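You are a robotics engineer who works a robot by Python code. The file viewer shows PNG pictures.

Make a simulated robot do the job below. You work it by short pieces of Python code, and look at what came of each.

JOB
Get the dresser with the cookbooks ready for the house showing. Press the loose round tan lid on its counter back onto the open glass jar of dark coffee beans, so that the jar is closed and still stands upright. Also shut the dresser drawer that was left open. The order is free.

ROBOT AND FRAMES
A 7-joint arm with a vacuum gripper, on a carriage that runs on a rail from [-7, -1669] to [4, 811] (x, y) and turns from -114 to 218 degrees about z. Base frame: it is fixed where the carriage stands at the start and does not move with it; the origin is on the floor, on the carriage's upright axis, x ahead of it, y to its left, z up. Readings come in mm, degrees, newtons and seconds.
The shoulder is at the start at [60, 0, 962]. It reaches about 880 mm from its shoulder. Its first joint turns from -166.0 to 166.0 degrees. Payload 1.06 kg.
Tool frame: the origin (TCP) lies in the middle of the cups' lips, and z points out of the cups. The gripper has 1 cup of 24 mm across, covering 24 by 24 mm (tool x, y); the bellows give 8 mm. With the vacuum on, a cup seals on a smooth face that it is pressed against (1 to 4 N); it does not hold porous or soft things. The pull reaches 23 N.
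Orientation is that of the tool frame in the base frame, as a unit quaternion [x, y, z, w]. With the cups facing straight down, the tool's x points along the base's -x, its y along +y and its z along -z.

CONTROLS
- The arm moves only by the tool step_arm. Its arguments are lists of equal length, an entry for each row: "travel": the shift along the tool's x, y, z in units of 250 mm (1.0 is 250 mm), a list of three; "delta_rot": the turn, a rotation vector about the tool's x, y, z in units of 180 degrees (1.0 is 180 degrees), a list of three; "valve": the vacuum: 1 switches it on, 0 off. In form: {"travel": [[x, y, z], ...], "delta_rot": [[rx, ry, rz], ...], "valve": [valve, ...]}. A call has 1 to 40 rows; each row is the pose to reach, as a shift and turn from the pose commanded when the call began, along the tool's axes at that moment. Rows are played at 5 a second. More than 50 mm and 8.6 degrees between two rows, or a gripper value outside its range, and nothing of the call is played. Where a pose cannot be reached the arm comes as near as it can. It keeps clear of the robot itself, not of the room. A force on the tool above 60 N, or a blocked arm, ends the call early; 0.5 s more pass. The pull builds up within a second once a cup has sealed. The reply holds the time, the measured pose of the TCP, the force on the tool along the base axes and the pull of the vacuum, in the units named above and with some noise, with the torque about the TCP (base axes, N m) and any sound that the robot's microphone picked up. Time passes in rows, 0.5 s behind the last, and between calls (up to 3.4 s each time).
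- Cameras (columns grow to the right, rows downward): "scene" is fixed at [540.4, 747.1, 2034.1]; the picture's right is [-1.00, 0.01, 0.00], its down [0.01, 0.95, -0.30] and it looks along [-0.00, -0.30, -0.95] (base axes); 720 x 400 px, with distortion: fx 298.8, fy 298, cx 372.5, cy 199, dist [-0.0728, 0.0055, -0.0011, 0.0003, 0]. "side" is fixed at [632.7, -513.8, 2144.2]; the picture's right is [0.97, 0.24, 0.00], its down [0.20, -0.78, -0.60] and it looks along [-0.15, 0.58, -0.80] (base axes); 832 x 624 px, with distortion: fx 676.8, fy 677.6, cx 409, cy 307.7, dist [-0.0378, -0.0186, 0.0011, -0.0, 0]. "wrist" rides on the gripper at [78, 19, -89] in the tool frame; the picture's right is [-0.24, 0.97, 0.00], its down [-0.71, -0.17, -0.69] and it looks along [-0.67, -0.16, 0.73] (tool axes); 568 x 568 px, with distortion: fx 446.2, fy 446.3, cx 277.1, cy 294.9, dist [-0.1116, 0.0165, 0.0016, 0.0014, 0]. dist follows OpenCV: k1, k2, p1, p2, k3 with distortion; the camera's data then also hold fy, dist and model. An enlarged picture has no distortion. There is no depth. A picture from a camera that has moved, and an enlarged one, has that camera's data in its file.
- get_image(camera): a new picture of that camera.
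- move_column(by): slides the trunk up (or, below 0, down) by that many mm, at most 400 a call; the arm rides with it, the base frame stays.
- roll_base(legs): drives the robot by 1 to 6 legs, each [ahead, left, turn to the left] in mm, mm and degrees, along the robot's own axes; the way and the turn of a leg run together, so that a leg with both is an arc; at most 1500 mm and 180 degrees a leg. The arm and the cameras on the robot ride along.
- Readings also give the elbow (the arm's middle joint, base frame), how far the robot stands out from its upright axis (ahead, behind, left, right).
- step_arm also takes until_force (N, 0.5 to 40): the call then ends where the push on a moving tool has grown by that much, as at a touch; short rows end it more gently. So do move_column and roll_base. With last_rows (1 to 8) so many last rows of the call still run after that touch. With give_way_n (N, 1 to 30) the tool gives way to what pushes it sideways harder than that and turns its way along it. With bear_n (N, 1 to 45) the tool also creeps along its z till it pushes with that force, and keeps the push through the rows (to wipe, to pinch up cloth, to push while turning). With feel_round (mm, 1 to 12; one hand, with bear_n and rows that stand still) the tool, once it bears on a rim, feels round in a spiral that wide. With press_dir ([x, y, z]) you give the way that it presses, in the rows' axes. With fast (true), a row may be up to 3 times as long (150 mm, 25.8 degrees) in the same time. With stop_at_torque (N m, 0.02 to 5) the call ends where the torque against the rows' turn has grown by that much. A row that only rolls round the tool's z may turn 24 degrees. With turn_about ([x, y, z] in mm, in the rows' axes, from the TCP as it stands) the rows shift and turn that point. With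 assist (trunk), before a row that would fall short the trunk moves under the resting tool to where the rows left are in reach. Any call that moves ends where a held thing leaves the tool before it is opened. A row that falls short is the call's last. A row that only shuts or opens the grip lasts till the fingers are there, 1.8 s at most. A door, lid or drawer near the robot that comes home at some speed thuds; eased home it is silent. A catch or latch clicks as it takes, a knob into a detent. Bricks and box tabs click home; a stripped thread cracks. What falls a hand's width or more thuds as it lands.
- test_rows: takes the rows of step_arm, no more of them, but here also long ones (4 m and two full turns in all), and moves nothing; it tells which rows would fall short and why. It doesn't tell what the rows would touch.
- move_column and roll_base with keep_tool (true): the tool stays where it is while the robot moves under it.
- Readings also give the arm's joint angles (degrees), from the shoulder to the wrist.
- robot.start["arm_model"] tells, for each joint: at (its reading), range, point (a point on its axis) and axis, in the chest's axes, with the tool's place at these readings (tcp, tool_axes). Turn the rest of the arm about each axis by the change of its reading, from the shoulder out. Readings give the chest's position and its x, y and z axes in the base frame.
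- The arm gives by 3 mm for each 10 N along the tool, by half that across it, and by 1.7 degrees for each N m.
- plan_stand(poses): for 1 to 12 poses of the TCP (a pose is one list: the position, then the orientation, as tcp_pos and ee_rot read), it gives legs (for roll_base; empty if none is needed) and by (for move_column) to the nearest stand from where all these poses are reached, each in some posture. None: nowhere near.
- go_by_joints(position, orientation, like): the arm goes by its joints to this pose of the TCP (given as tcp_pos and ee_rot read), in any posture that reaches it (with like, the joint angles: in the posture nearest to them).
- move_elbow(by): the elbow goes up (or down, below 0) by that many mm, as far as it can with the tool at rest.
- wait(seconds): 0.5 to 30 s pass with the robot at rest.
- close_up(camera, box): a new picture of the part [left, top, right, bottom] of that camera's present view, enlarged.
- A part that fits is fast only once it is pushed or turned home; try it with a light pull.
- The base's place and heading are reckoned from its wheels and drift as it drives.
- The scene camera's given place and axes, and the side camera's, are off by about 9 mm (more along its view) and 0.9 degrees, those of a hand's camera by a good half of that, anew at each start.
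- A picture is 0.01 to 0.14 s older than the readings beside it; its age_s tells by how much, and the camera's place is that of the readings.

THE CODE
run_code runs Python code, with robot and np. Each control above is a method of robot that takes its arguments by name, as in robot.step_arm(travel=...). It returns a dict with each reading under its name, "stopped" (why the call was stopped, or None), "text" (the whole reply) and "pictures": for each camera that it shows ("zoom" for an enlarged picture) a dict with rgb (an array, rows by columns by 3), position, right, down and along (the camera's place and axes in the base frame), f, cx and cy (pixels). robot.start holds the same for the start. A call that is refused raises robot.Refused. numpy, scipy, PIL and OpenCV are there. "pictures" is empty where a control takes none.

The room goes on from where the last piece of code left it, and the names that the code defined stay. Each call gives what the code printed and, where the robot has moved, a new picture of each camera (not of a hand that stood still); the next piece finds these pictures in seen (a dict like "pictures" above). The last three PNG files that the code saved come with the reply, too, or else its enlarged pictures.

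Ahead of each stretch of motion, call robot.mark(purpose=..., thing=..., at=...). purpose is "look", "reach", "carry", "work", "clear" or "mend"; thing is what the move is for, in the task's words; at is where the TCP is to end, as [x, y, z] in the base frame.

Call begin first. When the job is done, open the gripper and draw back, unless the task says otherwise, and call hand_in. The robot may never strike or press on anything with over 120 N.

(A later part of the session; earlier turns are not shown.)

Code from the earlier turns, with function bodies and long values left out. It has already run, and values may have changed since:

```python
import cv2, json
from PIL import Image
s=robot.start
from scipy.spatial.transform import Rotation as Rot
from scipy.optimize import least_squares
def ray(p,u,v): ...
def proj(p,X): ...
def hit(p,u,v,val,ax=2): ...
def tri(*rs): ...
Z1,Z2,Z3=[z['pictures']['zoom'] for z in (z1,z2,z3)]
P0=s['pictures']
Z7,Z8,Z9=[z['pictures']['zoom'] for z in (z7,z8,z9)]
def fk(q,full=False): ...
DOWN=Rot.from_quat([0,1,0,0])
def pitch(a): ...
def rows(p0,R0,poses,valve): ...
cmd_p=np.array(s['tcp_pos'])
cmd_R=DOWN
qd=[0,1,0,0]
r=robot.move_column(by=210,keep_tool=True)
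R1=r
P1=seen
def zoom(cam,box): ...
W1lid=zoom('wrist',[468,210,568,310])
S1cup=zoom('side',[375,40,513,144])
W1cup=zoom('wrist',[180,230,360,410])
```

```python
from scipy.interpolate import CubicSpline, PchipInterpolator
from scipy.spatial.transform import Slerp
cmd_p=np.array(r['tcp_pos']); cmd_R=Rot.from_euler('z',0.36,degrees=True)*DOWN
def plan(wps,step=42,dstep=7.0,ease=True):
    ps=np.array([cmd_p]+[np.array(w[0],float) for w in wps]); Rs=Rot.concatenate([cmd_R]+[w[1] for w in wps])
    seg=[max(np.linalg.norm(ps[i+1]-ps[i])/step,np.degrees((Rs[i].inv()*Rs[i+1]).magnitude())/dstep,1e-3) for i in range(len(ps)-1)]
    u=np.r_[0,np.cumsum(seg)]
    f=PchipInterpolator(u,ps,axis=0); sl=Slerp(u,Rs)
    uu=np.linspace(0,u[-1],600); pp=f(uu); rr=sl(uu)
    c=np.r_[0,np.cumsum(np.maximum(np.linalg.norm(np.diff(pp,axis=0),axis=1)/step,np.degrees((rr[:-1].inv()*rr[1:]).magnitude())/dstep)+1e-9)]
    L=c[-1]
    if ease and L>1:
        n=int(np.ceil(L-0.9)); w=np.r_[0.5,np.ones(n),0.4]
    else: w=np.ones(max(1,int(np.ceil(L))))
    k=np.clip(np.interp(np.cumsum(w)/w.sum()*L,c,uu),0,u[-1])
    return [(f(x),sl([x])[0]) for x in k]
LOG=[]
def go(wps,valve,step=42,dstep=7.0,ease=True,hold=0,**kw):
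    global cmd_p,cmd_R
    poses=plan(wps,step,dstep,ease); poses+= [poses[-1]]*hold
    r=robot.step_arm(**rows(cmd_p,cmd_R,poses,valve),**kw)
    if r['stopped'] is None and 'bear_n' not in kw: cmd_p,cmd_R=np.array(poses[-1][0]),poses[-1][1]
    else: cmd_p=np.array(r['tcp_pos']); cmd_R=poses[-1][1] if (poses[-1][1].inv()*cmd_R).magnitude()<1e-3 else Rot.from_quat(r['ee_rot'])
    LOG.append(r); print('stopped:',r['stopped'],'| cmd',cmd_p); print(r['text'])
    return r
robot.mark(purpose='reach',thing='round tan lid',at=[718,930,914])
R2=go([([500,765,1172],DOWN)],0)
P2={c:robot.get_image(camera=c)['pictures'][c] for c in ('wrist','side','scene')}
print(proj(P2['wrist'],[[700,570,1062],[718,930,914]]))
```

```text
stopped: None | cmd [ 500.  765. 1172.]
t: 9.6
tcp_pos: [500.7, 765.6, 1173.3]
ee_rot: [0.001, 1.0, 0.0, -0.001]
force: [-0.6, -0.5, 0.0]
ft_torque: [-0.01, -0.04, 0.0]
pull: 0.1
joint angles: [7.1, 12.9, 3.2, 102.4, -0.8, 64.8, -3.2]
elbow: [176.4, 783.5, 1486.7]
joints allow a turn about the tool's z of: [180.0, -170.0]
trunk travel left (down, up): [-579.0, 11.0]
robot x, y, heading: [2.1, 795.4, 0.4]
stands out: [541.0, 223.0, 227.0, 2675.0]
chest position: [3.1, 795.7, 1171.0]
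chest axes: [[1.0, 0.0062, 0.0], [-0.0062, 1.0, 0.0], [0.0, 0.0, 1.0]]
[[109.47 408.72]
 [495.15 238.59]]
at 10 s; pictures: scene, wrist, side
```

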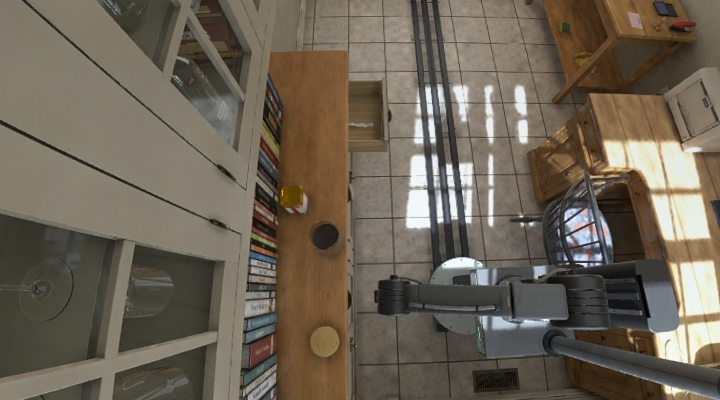

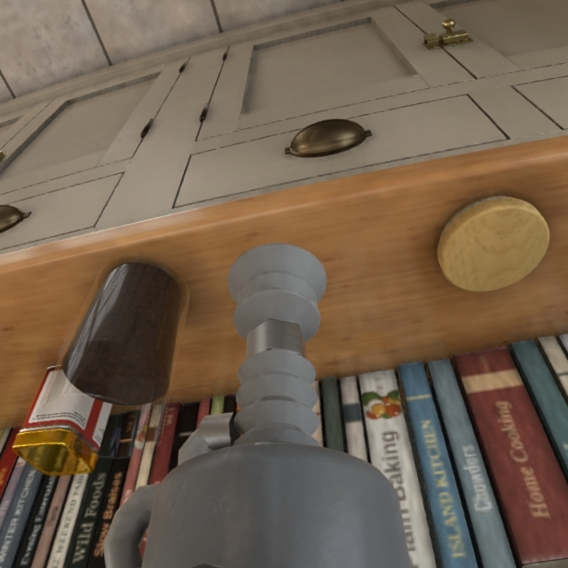

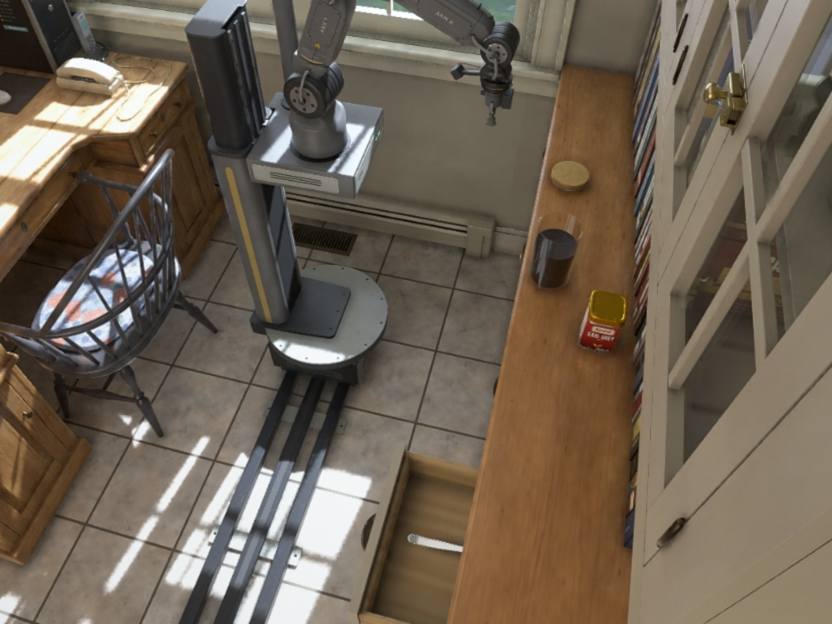

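```python
S2cup=zoom('side',[425,55,563,159])
W2lid=zoom('wrist',[425,175,565,315])
W2rim=zoom('wrist',[25,330,185,490])
W2jar=zoom('wrist',[0,240,240,480])
Sjar=zoom('side',[487,198,625,302]); Slid=zoom('side',[500,125,638,229])
Cjar=zoom('scene',[293,204,360,271]); Clid=zoom('scene',[291,308,358,375])
def save(name,p,gamma=1.0):
    a=p['rgb'] if isinstance(p,dict) else p
    Image.fromarray((255*(np.asarray(a)/255.)**gamma).astype(np.uint8)).save(name)
save('a.png',W2rim,0.7);save('b.png',W2lid);save('c.png',Sjar,0.8)
```

```text
at 10 s; pictures: a.png, b.png, c.png
```

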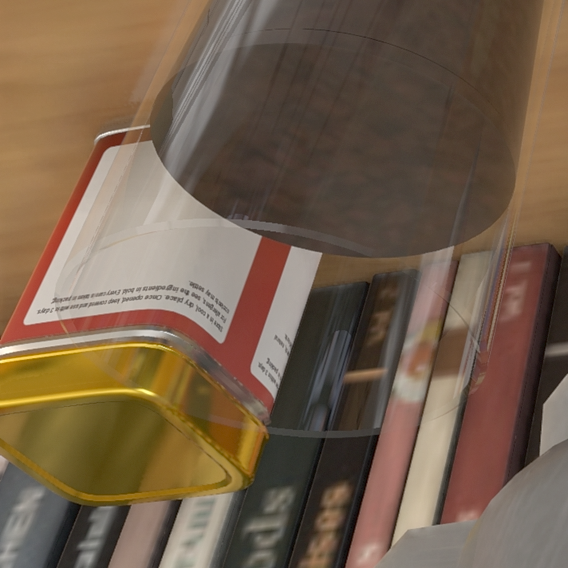

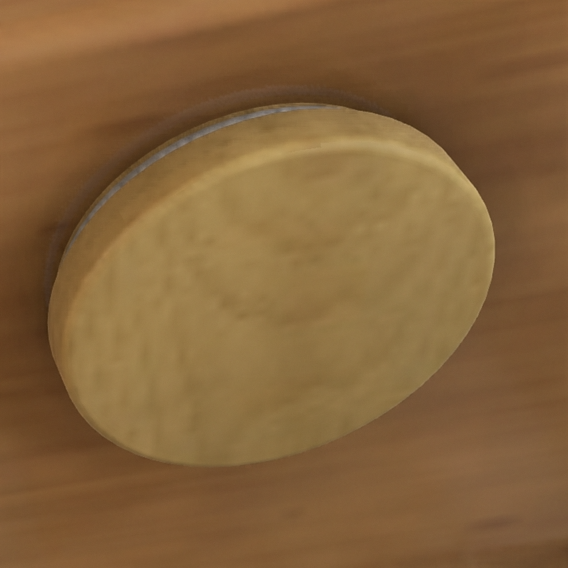

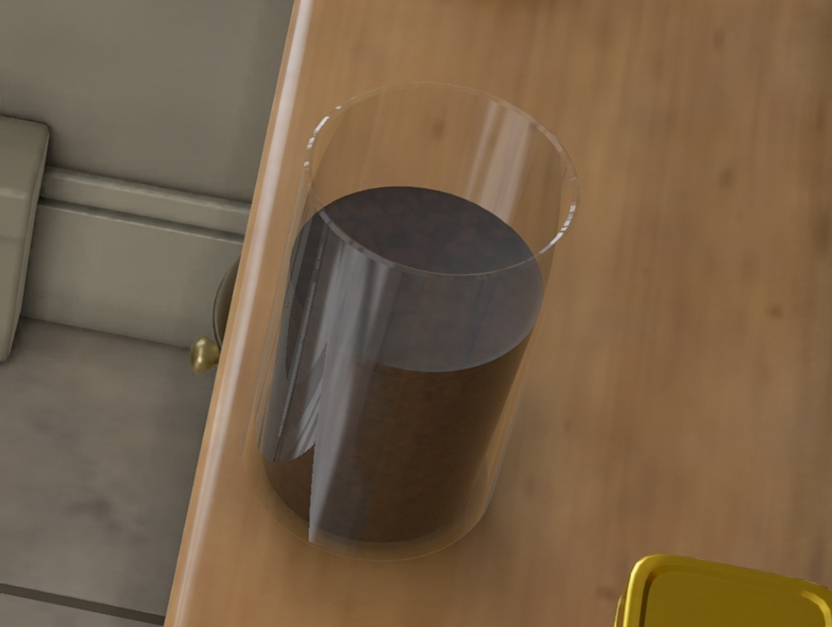

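```python
save('a.png',Slid,0.8);save('b.png',cv2.resize(Cjar['rgb'][:,160:560],None,fx=2,fy=2,interpolation=cv2.INTER_CUBIC),0.7);save('c.png',S2cup,0.7)
print(proj(S2cup,R2['tcp_pos']))
```

```text
[[388.64 365.8 ]]
at 10 s; pictures: a.png, b.png, c.png
```

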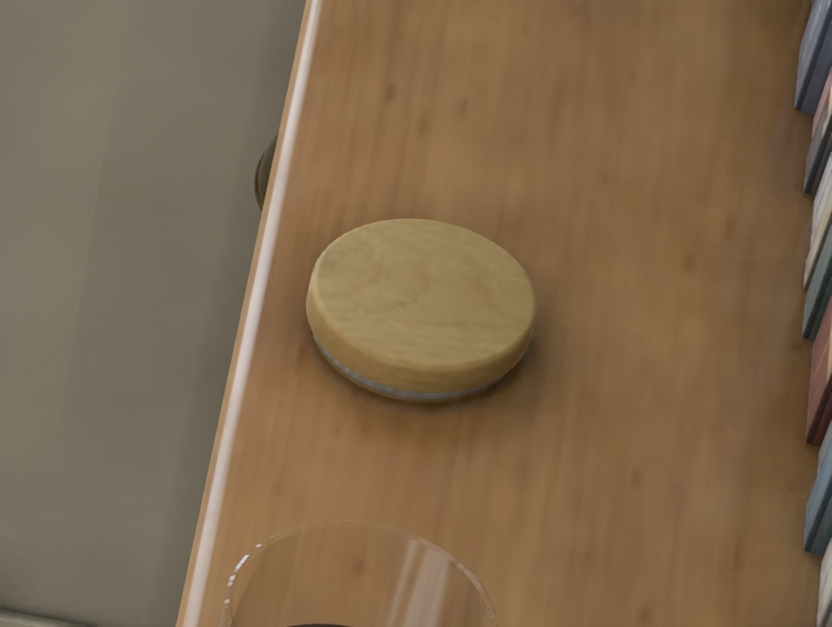

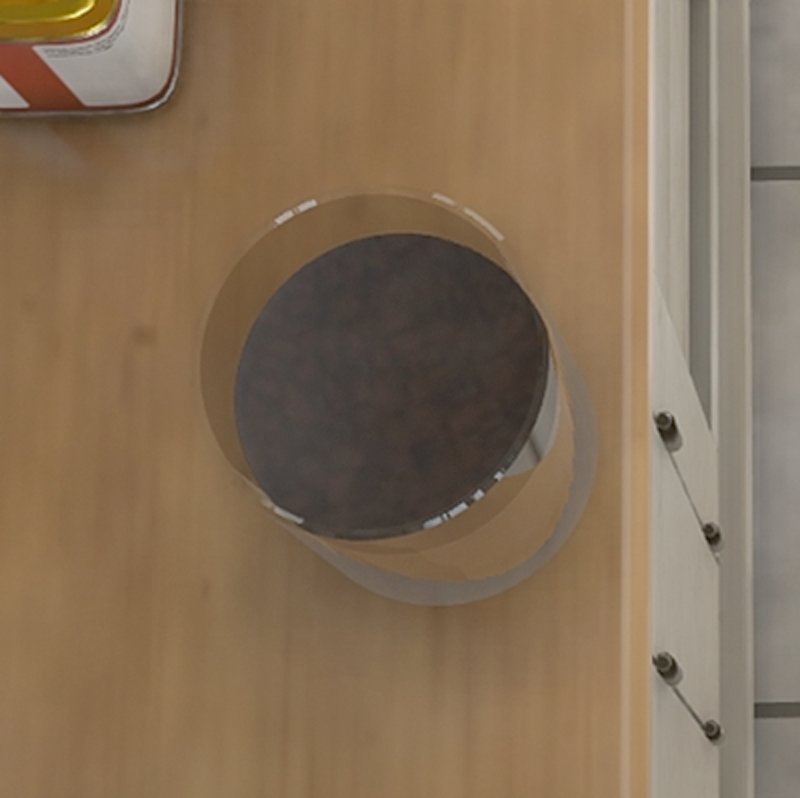

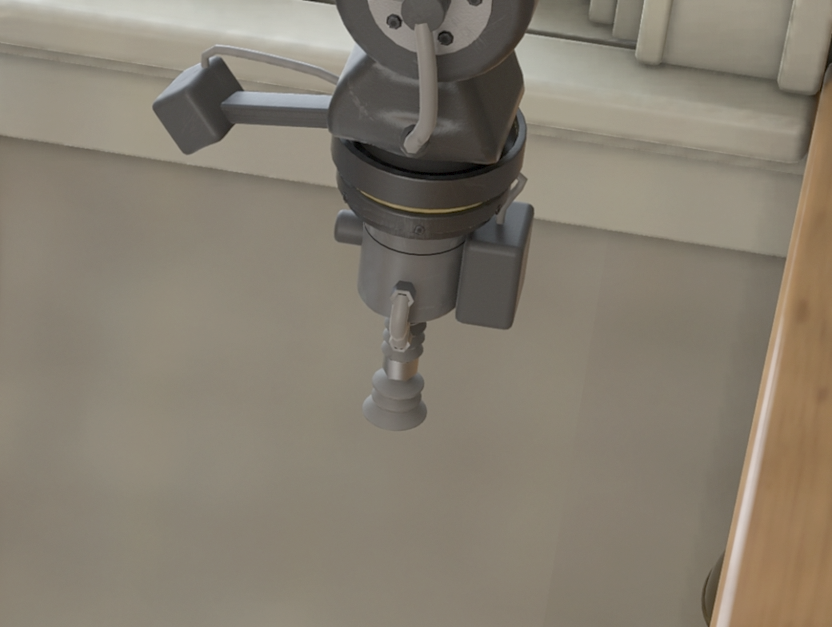

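```python
from scipy.ndimage import map_coordinates, gaussian_filter
def snap(p,pts,w=3.5):
    pts=np.array(pts,float); img=np.stack([gaussian_filter(p['rgb'][...,c].astype(float),1.0) for c in range(3)])
    t=np.gradient(pts,axis=0); t/=np.linalg.norm(t,axis=1)[:,None]; out=[]
    for q,tt in zip(pts,t):
        n=np.array([-tt[1],tt[0]]); ss=np.arange(-w-1,w+1.01,0.25)
        prof=0
        for k in (-3,-1.5,0,1.5,3):
            xy=q+ss[:,None]*n+k*tt
            prof=prof+np.stack([map_coordinates(img[c],[xy[:,1],xy[:,0]],order=1,mode='nearest') for c in range(3)])
        g=np.linalg.norm(np.gradient(prof,axis=1),axis=0); g[np.abs(ss)>w]=0
        out.append(q+ss[np.argmax(g)]*n)
    return np.array(out)
cj=lambda a:(np.array(a,float)+.5)/2-.5+[160,0]
POSE={1:R1,2:R2}
OBS=[]  # (name, picture, camera, pose id, circle, points, sigma px)
def add(name,p,cam,k,circ,pts,sg=1.5,sn=True): OBS.append((name,p,cam,k,circ,snap(p,pts) if sn else np.array(pts,float),sg))
add('W1lid',W1lid,'wrist',1,'lidtop',[(545,203),(553,240),(545,278),(520,326),(480,375),(430,413),(370,446),(300,468),(240,474),(180,470),(130,449),(105,427)])
add('W2lid',W2lid,'wrist',2,'lidtop',[(490,220),(494,250),(489,285),(470,328),(440,368),(395,405),(340,437),(280,458),(220,465),(165,462),(120,446),(95,426)])
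add('Slid',Slid,'side',0,'lidtop',[(312,275),(325,250),(350,231),(385,220),(420,219),(460,226),(495,242),(520,264),(533,290)])
add('Z2',Z2,'scene',0,'lidtop',[(311,155),(298,178),(293,205),(297,232),(312,258),(335,274),(360,278),(385,271)])
add('Z2',Z2,'scene',0,'lidlow',[(345,130),(370,125),(395,132),(417,151),(429,175),(431,200)])
add('W1lid',W1lid,'wrist',1,'lidlow',[(62,315),(68,285),(90,245),(130,197),(180,160),(240,126),(300,105),(360,97),(410,97),(450,108),(480,124)],2)
add('W2lid',W2lid,'wrist',2,'lidlow',[(49,310),(55,277),(70,247),(100,208),(140,173),(190,143),(250,119),(310,109),(360,111),(400,122),(425,137)],2)
add('Slid',Slid,'side',0,'lidlow',[(312,332),(330,355),(360,376),(400,390),(440,393),(480,385),(510,369),(527,345)],2)
add('Sjar',Sjar,'side',0,'rim',[(307,165),(311,143),(322,123),(340,107),(420,83),(490,97),(540,128),(562,151),(577,195),(571,217),(560,235),(545,250),(500,271),(460,276),(420,272),(380,260),(345,237),(322,212)],2,False)
add('Cjar',Cjar,'scene',0,'rim',cj([(283,217),(307,206),(442,198),(485,222),(198,370),(270,505),(290,517),(435,522),(458,510),(478,494),(500,475),(380,190),(365,537)]),1.2,False)
add('W2rim',W2rim,'wrist',2,'rim',[(120,231),(180,223),(240,224),(300,233),(350,248),(370,432),(330,434),(285,432),(200,415)],2.5,False)
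add('Sjar',Sjar,'side',0,'beans',[(330,203),(360,191),(400,186),(440,191),(480,207),(515,233),(538,268),(543,295),(535,325),(510,351),(475,367),(435,372),(395,369)])
add('W2rim',W2rim,'wrist',2,'beans',[(150,125),(158,160),(185,193),(205,208),(300,248),(330,254),(400,257),(430,252),(470,238),(505,210),(516,175)])
add('Cjar',Cjar,'scene',0,'beans',cj([(243,455),(235,400),(245,345),(275,293),(320,256),(370,236),(410,233),(460,244),(500,268)]),1)
add('W1cup',W1cup,'wrist',1,'cup1',[(170,215),(156,185),(153,150),(165,113),(200,77),(250,52),(305,43),(360,50),(410,73),(445,108),(460,150),(457,188),(442,218)],1)
add('S1cup',S1cup,'side',0,'cup1',[(377,400),(381,409),(392,417),(412,421),(430,419),(442,411),(447,402)],1.5)
add('S2cup',S2cup,'side',0,'cup2',[(363,410),(367,420),(377,427),(395,431),(412,428),(423,421),(427,412)],1.5)
X0=dict(side=np.zeros(6),scene=np.zeros(6),wrist=np.zeros(6),lid=np.array([718,930,914,52,16.]),jar=np.array([702,575,1062,51,1020,48.]),rc=np.array([12.5]),b=np.array([2.0]))
SG=dict(side=np.array([.6,.6,.6,7,7,12]),scene=np.array([.6,.6,.6,7,7,12]),wrist=np.array([.4,.4,.4,3,3,5]),rc=np.array([.6]),b=np.array([.3]))
def addpose(k,r,sg=(.08,.08,.08,.7,.7,.7)):
    POSE[k]=r; X0['p%d'%k]=np.zeros(6); SG['p%d'%k]=np.array(sg)
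addpose(1,R1);addpose(2,R2)
def tool(X,k):
    e=X['p%d'%k]; return np.array(POSE[k]['tcp_pos'])+e[3:],Rot.from_rotvec(np.radians(e[:3]))*Rot.from_quat(POSE[k]['ee_rot'])
def camfix(X,p,cam,k):
    M=np.array([p['right'],p['down'],p['along']]).T; e=X[cam]
    o=np.array(p['position'])+M@e[3:]; M=M@Rot.from_rotvec(np.radians(e[:3])).as_matrix()
    if cam=='wrist':
        e=X['p%d'%k]; D=Rot.from_rotvec(np.radians(e[:3])).as_matrix(); t=np.array(POSE[k]['tcp_pos'])
        o=t+e[3:]+D@(o-t); M=D@M
    q=dict(p); q.update(position=o,right=M[:,0],down=M[:,1],along=M[:,2]); return q
def circle(X,c):
    I=np.eye(3);L=X['lid'];J=X['jar'];b=X['b'][0]
    if c=='lidtop': return np.array([L[0],L[1],L[2]-b]),I,L[3]-b,b
    if c=='lidlow': return np.array([L[0],L[1],L[2]-L[4]]),I,L[3],0
    if c=='rim': return J[:3],I,J[3],0
    if c=='beans': return np.array([J[0],J[1],J[4]]),I,J[5],0
    if c.startswith('cup'):
        t,R=tool(X,int(c[3:])); return t,R.as_matrix(),X['rc'][0],0
    return circle_more(X,c)
def cres(q,C,pts):
    c,M,rad,b=C
    A=np.array([q['right'],q['down'],q['along']]);K=np.array([[q['f'],0,q['cx']],[0,q['f'],q['cy']],[0,0,1]])
    H=K@A@np.c_[M[:,0],M[:,1],c-q['position']]; Hi=np.linalg.inv(H)
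    w=np.c_[pts,np.ones(len(pts))]@Hi.T; th=np.arctan2(w[:,1]/w[:,2],w[:,0]/w[:,2])
    for _ in range(4):
        h=np.c_[rad*np.cos(th),rad*np.sin(th),np.ones(len(th))]@H.T; dh=np.c_[-rad*np.sin(th),rad*np.cos(th),0*th]@H.T
        u=h[:,:2]/h[:,2:]; du=(dh[:,:2]-u*dh[:,2:])/h[:,2:]
        th=th+np.clip(((pts-u)*du).sum(1)/(du*du).sum(1),-.3,.3)
    n=np.c_[du[:,1],-du[:,0]]/np.linalg.norm(du,axis=1)[:,None]; n*=np.sign(((u-H[:2,2]/H[2,2])*n).sum(1))[:,None]
    return ((pts-u)*n).sum(1)-b*q['f']/h[:,2]
EXTRA=[]
def solve(X=None,verbose=True):
    keys=list(X0); x0=np.concatenate([(X[k] if X and k in X else X0[k]) for k in keys]); idx=np.cumsum([0]+[len(X0[k]) for k in keys])
    un=lambda x:{k:x[idx[i]:idx[i+1]] for i,k in enumerate(keys)}
    def res(x):
        X=un(x); o=[(X[k]-X0[k])/SG[k] for k in SG]
        for n,p,cam,k,c,pts,sg in OBS: o.append(cres(camfix(X,p,cam,k),circle(X,c),pts)/sg)
        for f in EXTRA: o.append(np.atleast_1d(f(X)))
        return np.concatenate(o)
    so=least_squares(res,x0,loss='soft_l1',f_scale=2.0); X=un(so.x); cov=np.linalg.inv(so.jac.T@so.jac); SD=un(np.sqrt(np.diag(cov)))
    if verbose:
        for k in keys: print(k,X[k],'+-',SD[k])
        print([(n,c,round(float(np.sqrt(np.mean(cres(camfix(X,p,cam,k),circle(X,c),pts)**2))),2)) for n,p,cam,k,c,pts,sg in OBS])
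    global COV,UN,XV; COV,UN,XV=cov,un,so.x
    return X
X=solve()
```

```text
side [ 0.58 -0.09 -0.31  2.89 -0.85  8.48] +- [0.15 0.17 0.22 4.94 4.47 8.34]
scene [ -0.32   0.72   0.34 -13.74  -2.54  -3.57] +- [0.21 0.36 0.22 6.16 3.9  5.16]
wrist [ 0.01 -0.36 -0.08  0.04  1.17  6.66] +- [0.16 0.21 0.2  0.41 0.31 1.2 ]
lid [710.17 913.79 942.98  49.5   13.91] +- [1.7  1.93 2.3  0.33 0.5 ]
jar [ 698.19  568.3  1080.87   48.16 1028.52   46.97] +- [1.68 1.63 1.24 0.29 1.47 0.29]
rc [12.67] +- [0.14]
b [1.9] +- [0.29]
p1 [-0.11 -0.   -0.08  0.03 -0.1   0.5 ] +- [0.09 0.07 0.08 0.58 0.61 0.64]
p2 [ 0.08 -0.01  0.07 -0.15  0.09 -0.5 ] +- [0.08 0.07 0.08 0.59 0.61 0.65]
[('W1lid', 'lidtop', 0.68), ('W2lid', 'lidtop', 0.45), ('Slid', 'lidtop', 0.83), ('Z2', 'lidtop', 0.38), ('Z2', 'lidlow', 0.31), ('W1lid', 'lidlow', 0.78), ('W2lid', 'lidlow', 1.34), ('Slid', 'lidlow', 1.51), ('Sjar', 'rim', 0.8), ('Cjar', 'rim', 0.86), ('W2rim', 'rim', 1.78), ('Sjar', 'beans', 0.48), ('W2rim', 'beans', 0.4), ('Cjar', 'beans', 0.57), ('W1cup', 'cup1', 0.7), ('S1cup', 'cup1', 0.75), ('S2cup', 'cup2', 0.72)]
at 10 s; pictures: none, as the robot has not moved
```

```python
print(robot.test_rows(**rows(cmd_p,cmd_R,[([710,914,995],DOWN),([712,916,905],DOWN),([700,880,1130],DOWN)],0))['text'])
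robot.mark(purpose='reach',thing='round tan lid',at=[710,914,938])
R3=go([([680,893,1030],DOWN),([710,914,990],DOWN)],0)
P3={c:robot.get_image(camera=c)['pictures'][c] for c in ('wrist','side','scene')}
```

```text
every row is in reach
stopped: None | cmd [710. 914. 990.]
t: 11.9
tcp_pos: [711.1, 914.2, 989.9]
ee_rot: [0.001, 1.0, -0.001, -0.002]
force: [0.8, 0.5, -0.5]
ft_torque: [-0.04, 0.0, 0.01]
pull: 0.1
joint angles: [-8.4, 66.9, 4.4, 42.4, -4.3, 71.0, 12.0]
elbow: [376.1, 848.4, 1267.0]
joints allow a turn about the tool's z of: [170.0, -190.0]
trunk travel left (down, up): [-579.0, 11.0]
robot x, y, heading: [2.0, 795.4, 0.4]
stands out: [755.0, 223.0, 227.0, 2675.0]
chest position: [3.2, 795.7, 1171.0]
chest axes: [[1.0, 0.0062, 0.0], [-0.0062, 1.0, 0.0], [0.0, 0.0, 1.0]]
at 12 s; pictures: scene, wrist, side
```

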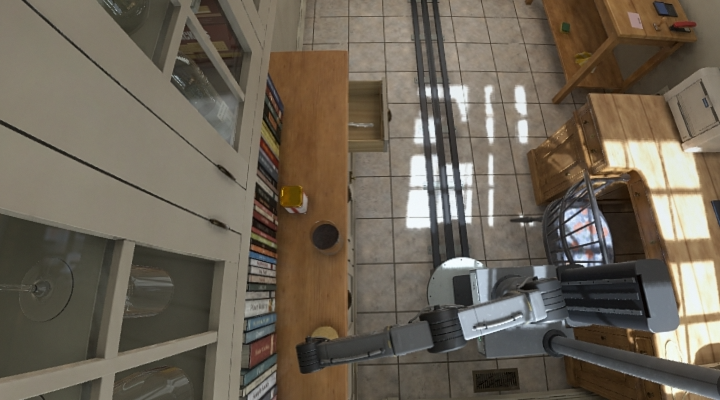

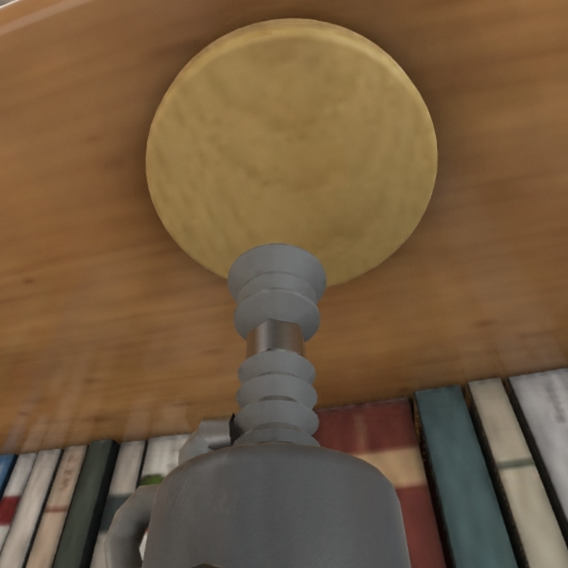

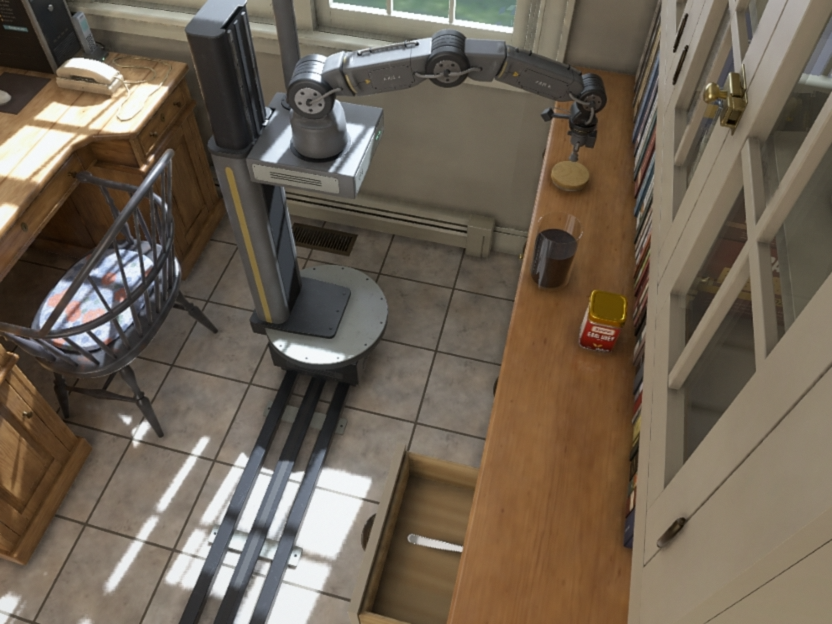

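```python
addpose(3,R3); X['p3']=np.zeros(6)
W3=zoom('wrist',[125,5,455,335]); S3=zoom('side',[503,105,641,209])
def cpts(q,C,n=72,a0=0,a1=360):
    c,M,rad,b=C; th=np.radians(np.linspace(a0,a1,n))
    Pw=c+rad*(np.cos(th)[:,None]*M[:,0]+np.sin(th)[:,None]*M[:,1]); u=proj(q,Pw)
    if b:
        t=proj(q,Pw+0.01*(-np.sin(th)[:,None]*M[:,0]+np.cos(th)[:,None]*M[:,1]))-u; nn=np.c_[t[:,1],-t[:,0]]/np.linalg.norm(t,axis=1)[:,None]
        nn*=np.sign(((u-proj(q,c))*nn).sum(1))[:,None]; u=u+nn*(b*q['f']/((Pw-q['position'])@q['along']))[:,None]
    return u
def overlay(name,p,cam,k,cs,gamma=0.8):
    q=camfix(X,p,cam,k); a=(255*(p['rgb']/255.)**gamma).astype(np.uint8).copy()
    for c in cs:
        for u in cpts(q,circle(X,c) if isinstance(c,str) else c,48):
            cv2.circle(a,tuple(int(round(v*16)) for v in u),14,(0,255,0),-1,cv2.LINE_AA,4)
    Image.fromarray(a).save(name)
overlay('a.png',W3,'wrist',3,['lidtop','cup3']); overlay('b.png',S3,'side',0,['lidtop','cup3'])
```

```text
at 12 s; pictures: a.png, b.png
```

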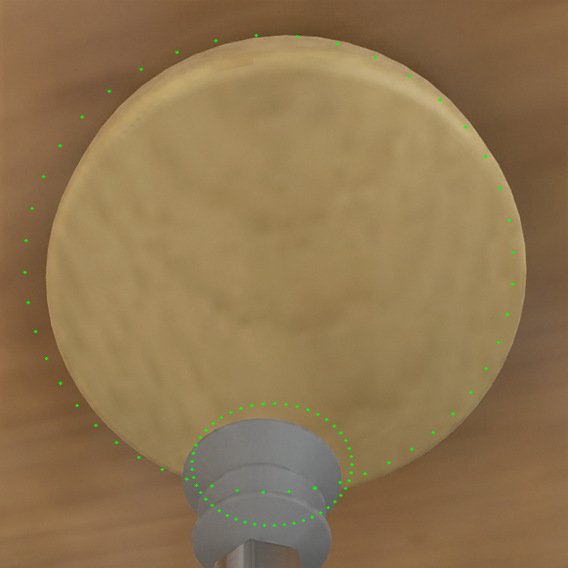

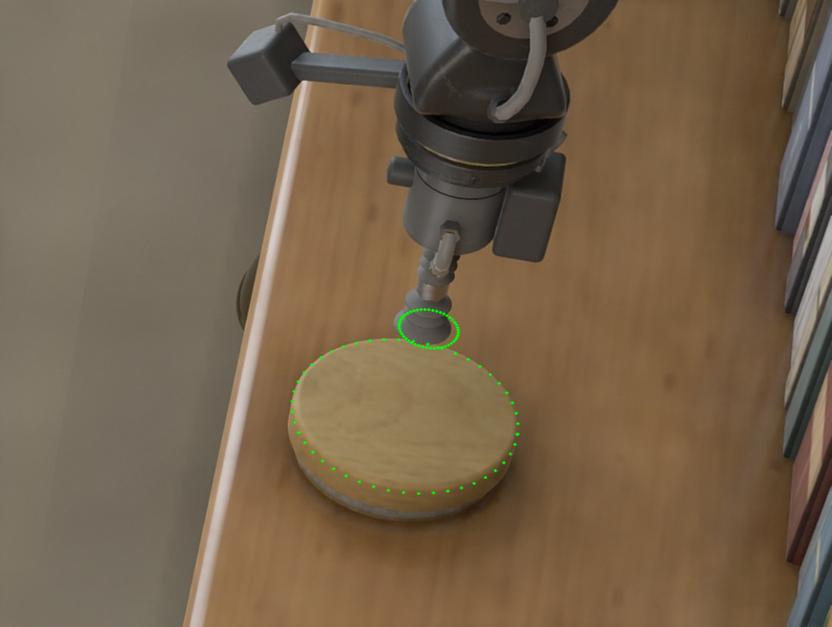

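```python
for nm,r_,p in (('0',s,P0['wrist']),('0z',s,Z7),('1',R1,W1lid),('2',R2,P2['wrist']),('2z',R2,W2lid),('3',R3,P3['wrist']),('3z',R3,W3),('3s',R3,seen['wrist'])):
    Rt=Rot.from_quat(r_['ee_rot']); M=np.array([p['right'],p['down'],p['along']]).T
    print(nm,p['position'],Rt.inv().apply(p['position']-np.array(r_['tcp_pos'])),(Rt.inv()*Rot.from_matrix(M)).as_euler('ZXZ',degrees=True))
for r_ in (s,R1,R2,R3):
    P,Rm=fk(r_['joint angles']); C=np.array(r_['chest axes']).T
    print(r_['tcp_pos'],C@P+r_['chest position'],(Rot.from_matrix(C@Rm)*Rot.from_quat(r_['ee_rot']).inv()).as_rotvec(degrees=True))
print(robot.get_image(camera='wrist')['text'])
```

```text
0 [ 320.4  -87.4 1342.8] [ 79.9  17.2 -89.9] [ -76.5    43.3  -179.97]
0z [ 320.4  -87.4 1342.8] [ 79.9  17.2 -89.9] [ -76.5    43.3  -179.97]
1 [ 324.9  710.1 1341.4] [ 78.86  19.77 -88.84] [ -76.45   43.32 -179.92]
2 [ 423.6  782.8 1262.5] [ 77.31  17.05 -89.05] [-76.25  43.31 179.88]
2z [ 423.6  782.8 1262.5] [ 77.31  17.05 -89.05] [-76.25  43.31 179.88]
3 [ 634.   932.6 1080.6] [ 77.5   18.06 -90.43] [ -76.29   43.27 -179.92]
3z [ 634.   932.6 1080.6] [ 77.5   18.06 -90.43] [ -76.29   43.27 -179.92]
3s [ 634.   932.6 1080.6] [ 77.5   18.06 -90.43] [ -76.29   43.27 -179.92]
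[400.3, -104.6, 1252.9] [ 399.27 -107.24 1251.12] [ 0.01 -0.   -0.06]
[403.7, 690.8, 1252.4] [ 403.34  692.04 1250.87] [ 0.05 -0.02 -0.02]
[500.7, 765.6, 1173.3] [ 501.91  765.78 1172.74] [-0.   -0.03  0.04]
[711.1, 914.2, 989.9] [711.41 914.83 989.58] [ 0.06 -0.04  0.02]
taken
at 12 s; pictures: none, as the robot has not moved
```

```python
HE_t=np.array([78.2,18.7,-89.2]); HE_R=Rot.from_euler('ZXZ',[-76.37,43.3,180],degrees=True)
def fuse(r_,p):
    P,Rm=fk(r_['joint angles']); C=np.array(r_['chest axes']).T
    M=np.array([p['right'],p['down'],p['along']]).T
    R=Rot.concatenate([Rot.from_quat(r_['ee_rot']),Rot.from_matrix(C@Rm),Rot.from_matrix(M)*HE_R.inv()]).mean()
    t=(np.array(r_['tcp_pos'])+(C@P+r_['chest position'])+(p['position']-R.apply(HE_t)))/3
    return dict(tcp_pos=t,ee_rot=R.as_quat())
PS=(.07,.07,.07,.6,.6,.6)
addpose(1,fuse(R1,W1lid),PS);addpose(2,fuse(R2,W2lid),PS);addpose(3,fuse(R3,W3),PS)
X0['wf']=np.zeros(1);SG['wf']=np.array([.003]); X0['sf']=np.zeros(1);SG['sf']=np.array([.003])
def camfix(X,p,cam,k):
    e=X[cam]; q=dict(p)
    if cam=='wrist':
        t,R=tool(X,k); o=t+R.apply(HE_t); M=(R*HE_R).as_matrix(); q['f']=p['f']*(1+X['wf'][0])
    else:
        M=np.array([p['right'],p['down'],p['along']]).T; o=np.array(p['position'])
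        if cam=='side': q['f']=p['f']*(1+X['sf'][0])
    o=o+M@e[3:]; M=M@Rot.from_rotvec(np.radians(e[:3])).as_matrix()
    q.update(position=o,right=M[:,0],down=M[:,1],along=M[:,2]); return q
add('W3',W3,'wrist',3,'lidtop',[(52,225),(46,270),(50,315),(64,358),(88,400),(120,435),(160,465),(175,473)],1)
add('W3',W3,'wrist',3,'lidtop',[(350,486),(390,471),(430,447),(470,412),(500,370),(519,322),(526,270),(522,228)],1)
add('W3',W3,'wrist',3,'lidlow',[(140,89),(170,66),(220,44),(285,35),(340,42),(390,61),(420,80)],1)
add('S3',S3,'side',0,'cup3',[(396,316),(394,324),(398,333),(408,341),(422,345),(437,344),(447,338),(451,329)],1.2)
X=solve(X)
print([POSE[k]['tcp_pos'] for k in (1,2,3)])
overlay('a.png',W3,'wrist',3,['lidtop','cup3']); overlay('b.png',S3,'side',0,['lidtop','cup3'])
```

```text
side [ 0.48  0.02 -0.34 -0.3   0.04 -3.23] +- [0.13 0.14 0.15 3.98 4.01 6.13]
scene [ -0.38   0.71   0.43 -14.53  -3.16 -10.37] +- [0.21 0.36 0.17 6.28 3.67 3.71]
wrist [ 0.02 -0.26 -0.09  0.83  0.32  7.07] +- [0.12 0.12 0.14 0.23 0.23 0.58]
lid [713.74 918.11 938.2   50.06  13.98] +- [0.66 0.61 0.75 0.18 0.43]
jar [ 700.87  568.97 1078.24   48.6  1025.34   47.41] +- [1.05 0.99 0.77 0.21 0.85 0.21]
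rc [12.58] +- [0.06]
b [1.81] +- [0.3]
p1 [-0.02 -0.02 -0.02  0.04  0.09  0.35] +- [0.06 0.06 0.06 0.5  0.52 0.54]
p2 [ 0.01 -0.    0.01  0.17 -0.06 -0.33] +- [0.06 0.06 0.06 0.41 0.46 0.46]
p3 [-0.01  0.01  0.   -0.29 -0.01 -0.06] +- [0.07 0.07 0.07 0.57 0.56 0.55]
wf [0.] +- [0.]
sf [-0.] +- [0.]
[('W1lid', 'lidtop', 0.64), ('W2lid', 'lidtop', 0.4), ('Slid', 'lidtop', 0.84), ('Z2', 'lidtop', 0.41), ('Z2', 'lidlow', 0.33), ('W1lid', 'lidlow', 0.82), ('W2lid', 'lidlow', 1.29), ('Slid', 'lidlow', 1.45), ('Sjar', 'rim', 0.83), ('Cjar', 'rim', 0.89), ('W2rim', 'rim', 1.84), ('Sjar', 'beans', 0.56), ('W2rim', 'beans', 0.39), ('Cjar', 'beans', 0.6), ('W1cup', 'cup1', 0.68), ('S1cup', 'cup1', 0.41), ('S2cup', 'cup2', 0.41), ('W3', 'lidtop', 0.22), ('W3', 'lidtop', 0.45), ('W3', 'lidlow', 0.3), ('S3', 'cup3', 0.54)]
[array([ 403.37,  691.59, 1251.77]), array([ 501.4 ,  765.09, 1173.07]), array([711.44, 914.2 , 990.2 ])]
at 12 s; pictures: a.png, b.png
```

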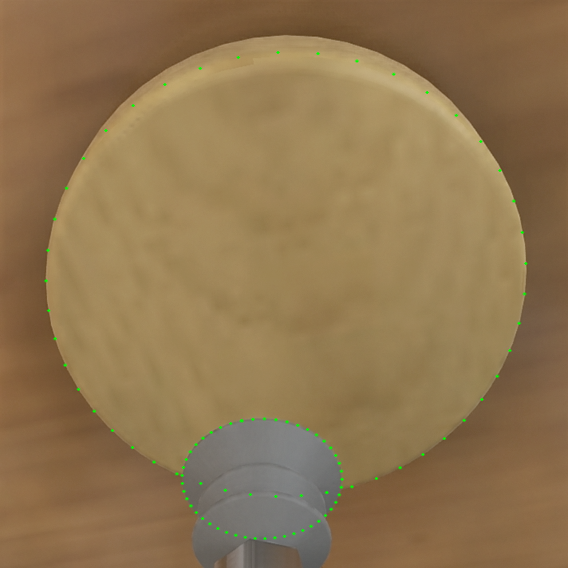

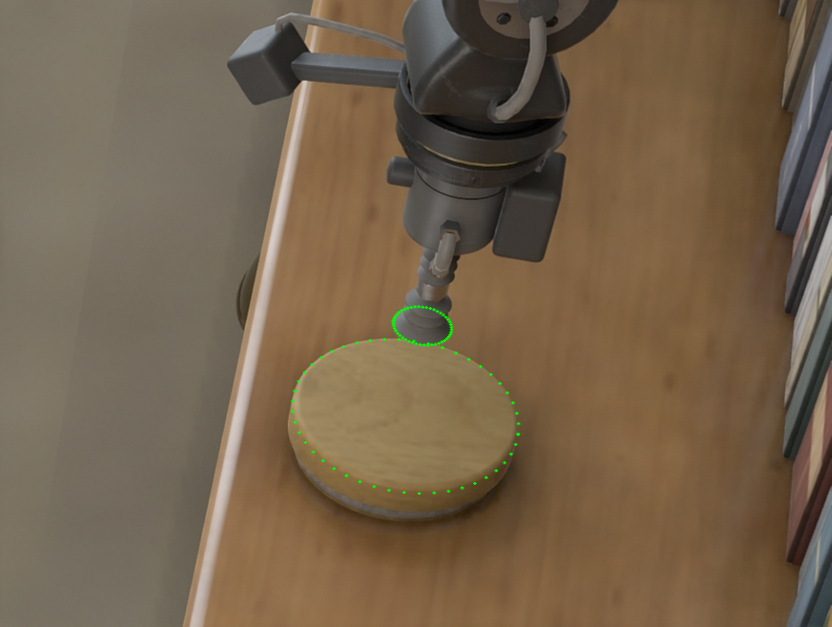

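```python
t3,_=tool(X,3); off=cmd_p-t3
L=X['lid'][:3]+off
robot.mark(purpose='reach',thing='round tan lid',at=[713.7,918.1,935])
go([([L[0],L[1],947],DOWN)],0,step=22)
R4=go([([L[0],L[1],926],DOWN)],1,step=2.5,ease=False,until_force=3)
```

```text
stopped: None | cmd [712.58 917.91 947.  ]
t: 13.2
tcp_pos: [712.9, 916.9, 947.1]
ee_rot: [0.001, 1.0, 0.0, -0.001]
force: [0.9, 0.5, 0.4]
ft_torque: [-0.03, 0.02, 0.0]
pull: 0.1
joint angles: [-8.8, 71.3, 4.2, 41.0, -4.3, 67.9, 12.3]
elbow: [382.2, 850.0, 1242.3]
joints allow a turn about the tool's z of: [170.0, -190.0]
trunk travel left (down, up): [-579.0, 11.0]
robot x, y, heading: [2.0, 795.4, 0.4]
stands out: [756.0, 223.0, 227.0, 2675.0]
chest position: [3.2, 795.6, 1171.0]
chest axes: [[1.0, 0.0062, 0.0], [-0.0062, 1.0, 0.0], [0.0, 0.0, 1.0]]
stopped: stopped in row 6: the force on the tool changed by as much as was asked; the commanded pose now lies on the row's line, as far along as the tool got | cmd [711.6 918.8 939.3]
t: 14.8
tcp_pos: [711.6, 918.8, 939.3]
ee_rot: [0.001, 1.0, 0.0, -0.001]
force: [-1.0, -0.1, -0.1]
ft_torque: [0.05, 0.0, 0.0]
pull: 22.3
joint angles: [-8.9, 72.1, 4.2, 40.9, -4.3, 67.2, 12.4]
elbow: [384.4, 849.1, 1236.7]
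joints allow a turn about the tool's z of: [170.0, -190.0]
trunk travel left (down, up): [-579.0, 11.0]
robot x, y, heading: [2.0, 795.4, 0.4]
stands out: [756.0, 223.0, 227.0, 2675.0]
chest position: [3.1, 795.7, 1170.9]
chest axes: [[1.0, 0.0062, 0.0], [-0.0062, 1.0, 0.0], [0.0, 0.0, 1.0]]
stopped in row 6: the force on the tool changed by as much as was asked; the commanded pose now lies on the row's line, as far along as the tool got
at 15 s; pictures: scene, wrist, side
```

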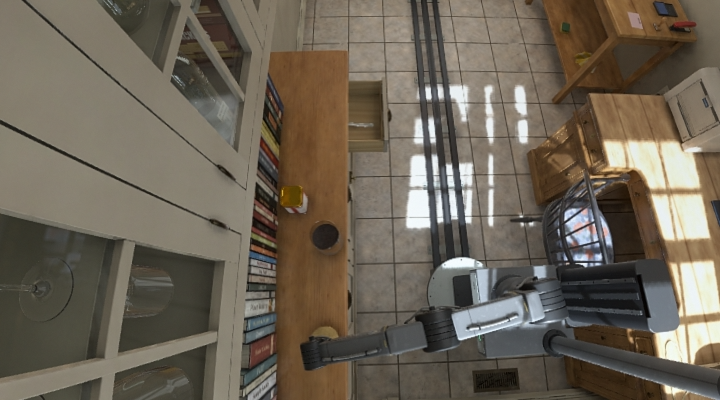

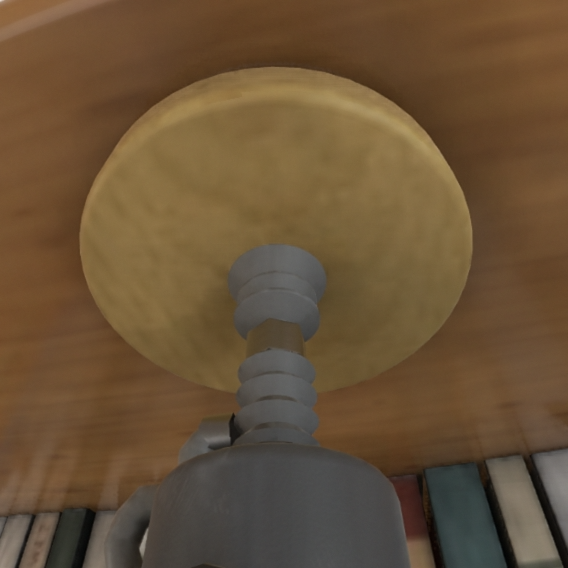

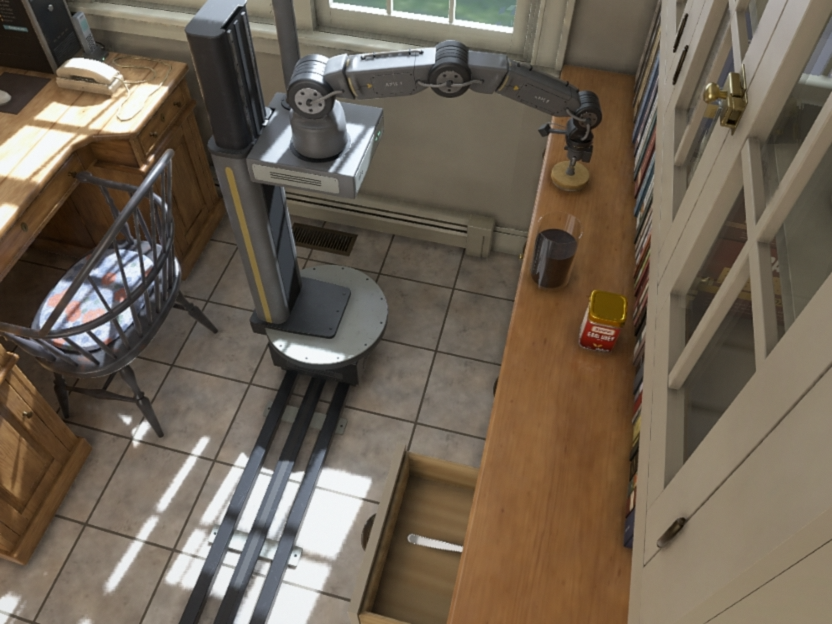

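```python
W4=zoom('wrist',[60,30,490,460]); S4=zoom('side',[503,105,641,209]); P4=seen
cmd_p=np.array([L[0],L[1],939.0])
wp=[([712,915,985],DOWN),([700,865,1132],DOWN)]
t=robot.test_rows(**rows(cmd_p,cmd_R,plan(wp,36),1))['text'];print(t)
assert 'every row' in t
robot.mark(purpose='carry',thing='round tan lid',at=[701,569,1104])
R5=go(wp,1,step=36)
W5=zoom('wrist',[60,30,490,460]); u=proj(P4['side'],R5['tcp_pos'])[0]; S5=zoom('side',[u[0]-69,u[1]-45,u[0]+69,u[1]+59])
assert R5['pull']>15 and R5['stopped'] is None
R6=robot.roll_base(legs=[[0,-294,0]]); print(R6['text'])
```

```text
every row is in reach
stopped: None | cmd [ 700.  865. 1132.]
t: 16.6
tcp_pos: [699.4, 863.6, 1135.9]
ee_rot: [0.001, 1.0, 0.0, -0.001]
force: [0.5, 0.3, -1.3]
ft_torque: [0.01, 0.01, 0.03]
pull: 22.7
joint angles: [-4.2, 54.3, 4.2, 42.1, -3.5, 83.8, 7.6]
elbow: [349.2, 823.8, 1335.1]
joints allow a turn about the tool's z of: [170.0, -190.0]
trunk travel left (down, up): [-579.0, 11.0]
robot x, y, heading: [2.0, 795.4, 0.4]
stands out: [739.0, 223.0, 227.0, 2675.0]
chest position: [3.2, 795.6, 1171.0]
chest axes: [[1.0, 0.0062, 0.0], [-0.0062, 1.0, 0.0001], [0.0, -0.0001, 1.0]]
t: 18.9
tcp_pos: [697.2, 568.1, 1135.3]
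ee_rot: [0.001, 1.0, 0.0, -0.001]
force: [0.8, 0.1, -0.5]
ft_torque: [0.03, 0.01, 0.0]
pull: 22.7
joint angles: [-4.2, 54.4, 4.2, 42.1, -3.5, 83.7, 7.6]
elbow: [353.4, 527.8, 1338.2]
trunk travel left (down, up): [-579.0, 11.0]
robot x, y, heading: [4.5, 498.5, 0.4]
stands out: [740.0, 223.0, 523.0, 2379.0]
chest position: [3.2, 499.8, 1171.9]
chest axes: [[1.0, 0.0062, -0.0001], [-0.0062, 1.0, 0.0001], [0.0001, -0.0001, 1.0]]
at 19 s; pictures: scene, wrist, side, 075_zoom.png, 078_zoom.png, 079_zoom.png
```

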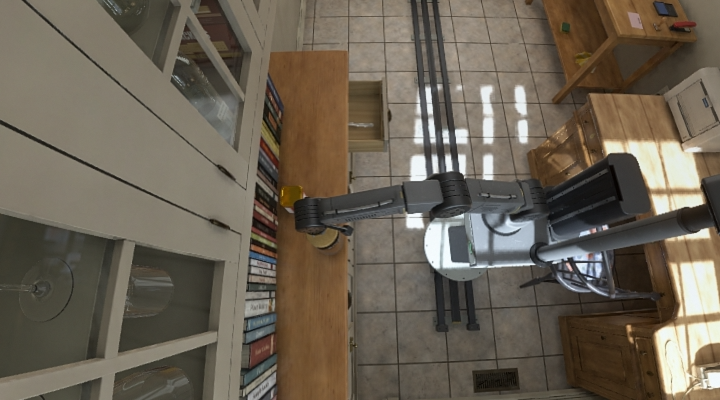

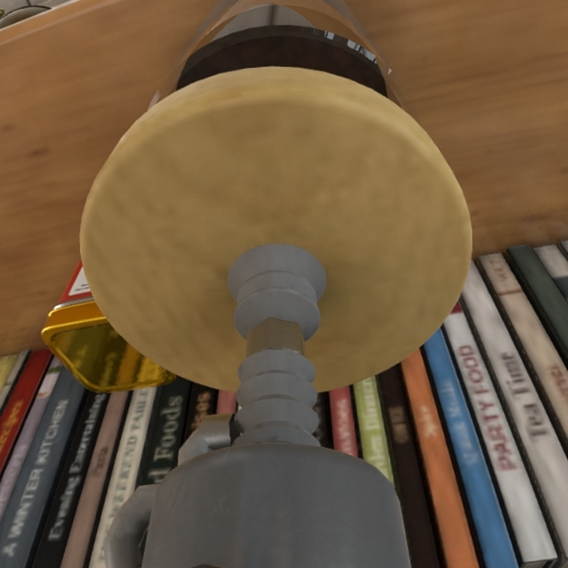

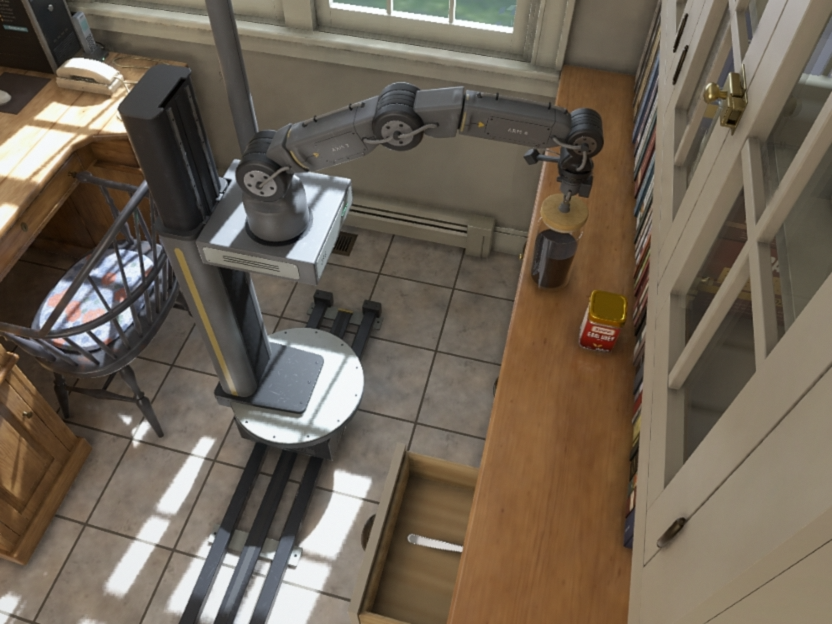

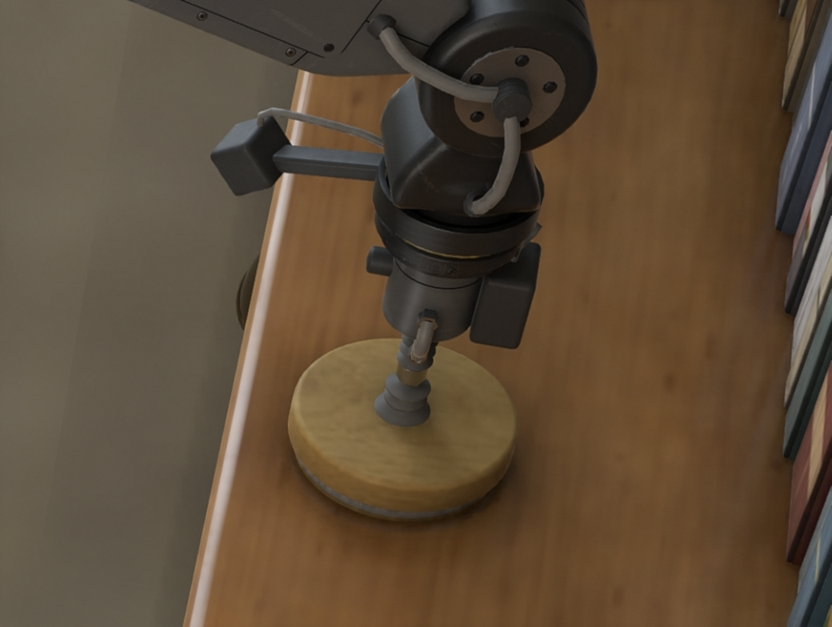

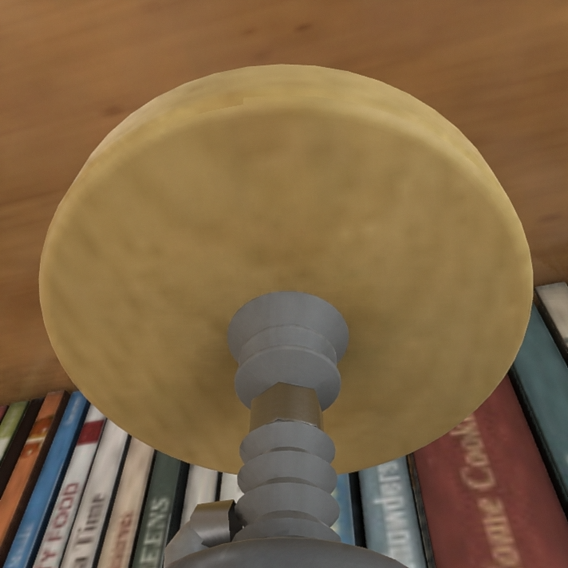

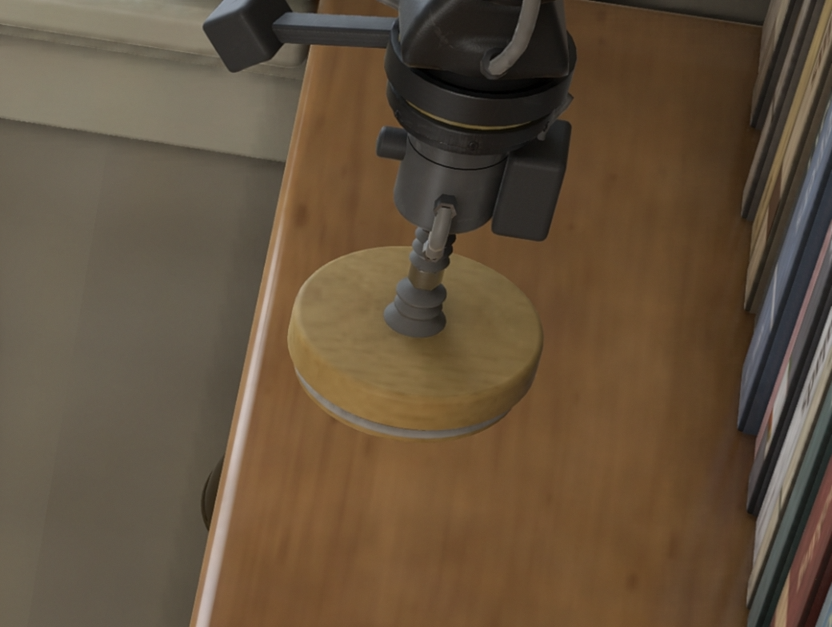

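```python
P6=seen
W6=zoom('wrist',[60,30,490,460]); W6r=zoom('wrist',[130,0,430,300]); S6=zoom('side',[490,170,628,274]); C6=zoom('scene',[293,200,360,267])
addpose(4,fuse(R4,W4),PS); addpose(5,fuse(R5,W5),PS); addpose(6,fuse(R6,W6),(.08,.08,.3,4,4,.8))
for k in (4,5,6): X['p%d'%k]=np.zeros(6)
X0['held']=np.zeros(5);SG['held']=np.array([3,3,1.5,.5,.5]);X['held']=np.array([-1,0,.5,0,0])
def circle_more(X,c):
    t,R=tool(X,int(c[4:])); h=X['held']; L=X['lid']; b=X['b'][0]
    t=t+R.apply(h[:3]); M=(R*Rot.from_rotvec(np.radians([h[3],h[4],0]))).as_matrix()
    if c.startswith('htop'): return t+M[:,2]*b,M,L[3]-b,b
    if c.startswith('hlow'): return t+M[:,2]*L[4],M,L[3],0
print([POSE[k]['tcp_pos'] for k in (4,5,6)])
overlay('a.png',W6r,'wrist',6,['rim','hlow6'],0.65); overlay('b.png',S6,'side',0,['rim','htop6','hlow6'])
save('c.png',cv2.resize(C6['rgb'][:,160:560],None,fx=2,fy=2,interpolation=cv2.INTER_CUBIC),0.7)
```

```text
[array([711.81, 918.96, 938.9 ]), array([ 699.39,  863.93, 1135.21]), array([ 698.21,  568.03, 1134.64])]
at 19 s; pictures: a.png, b.png, c.png
```

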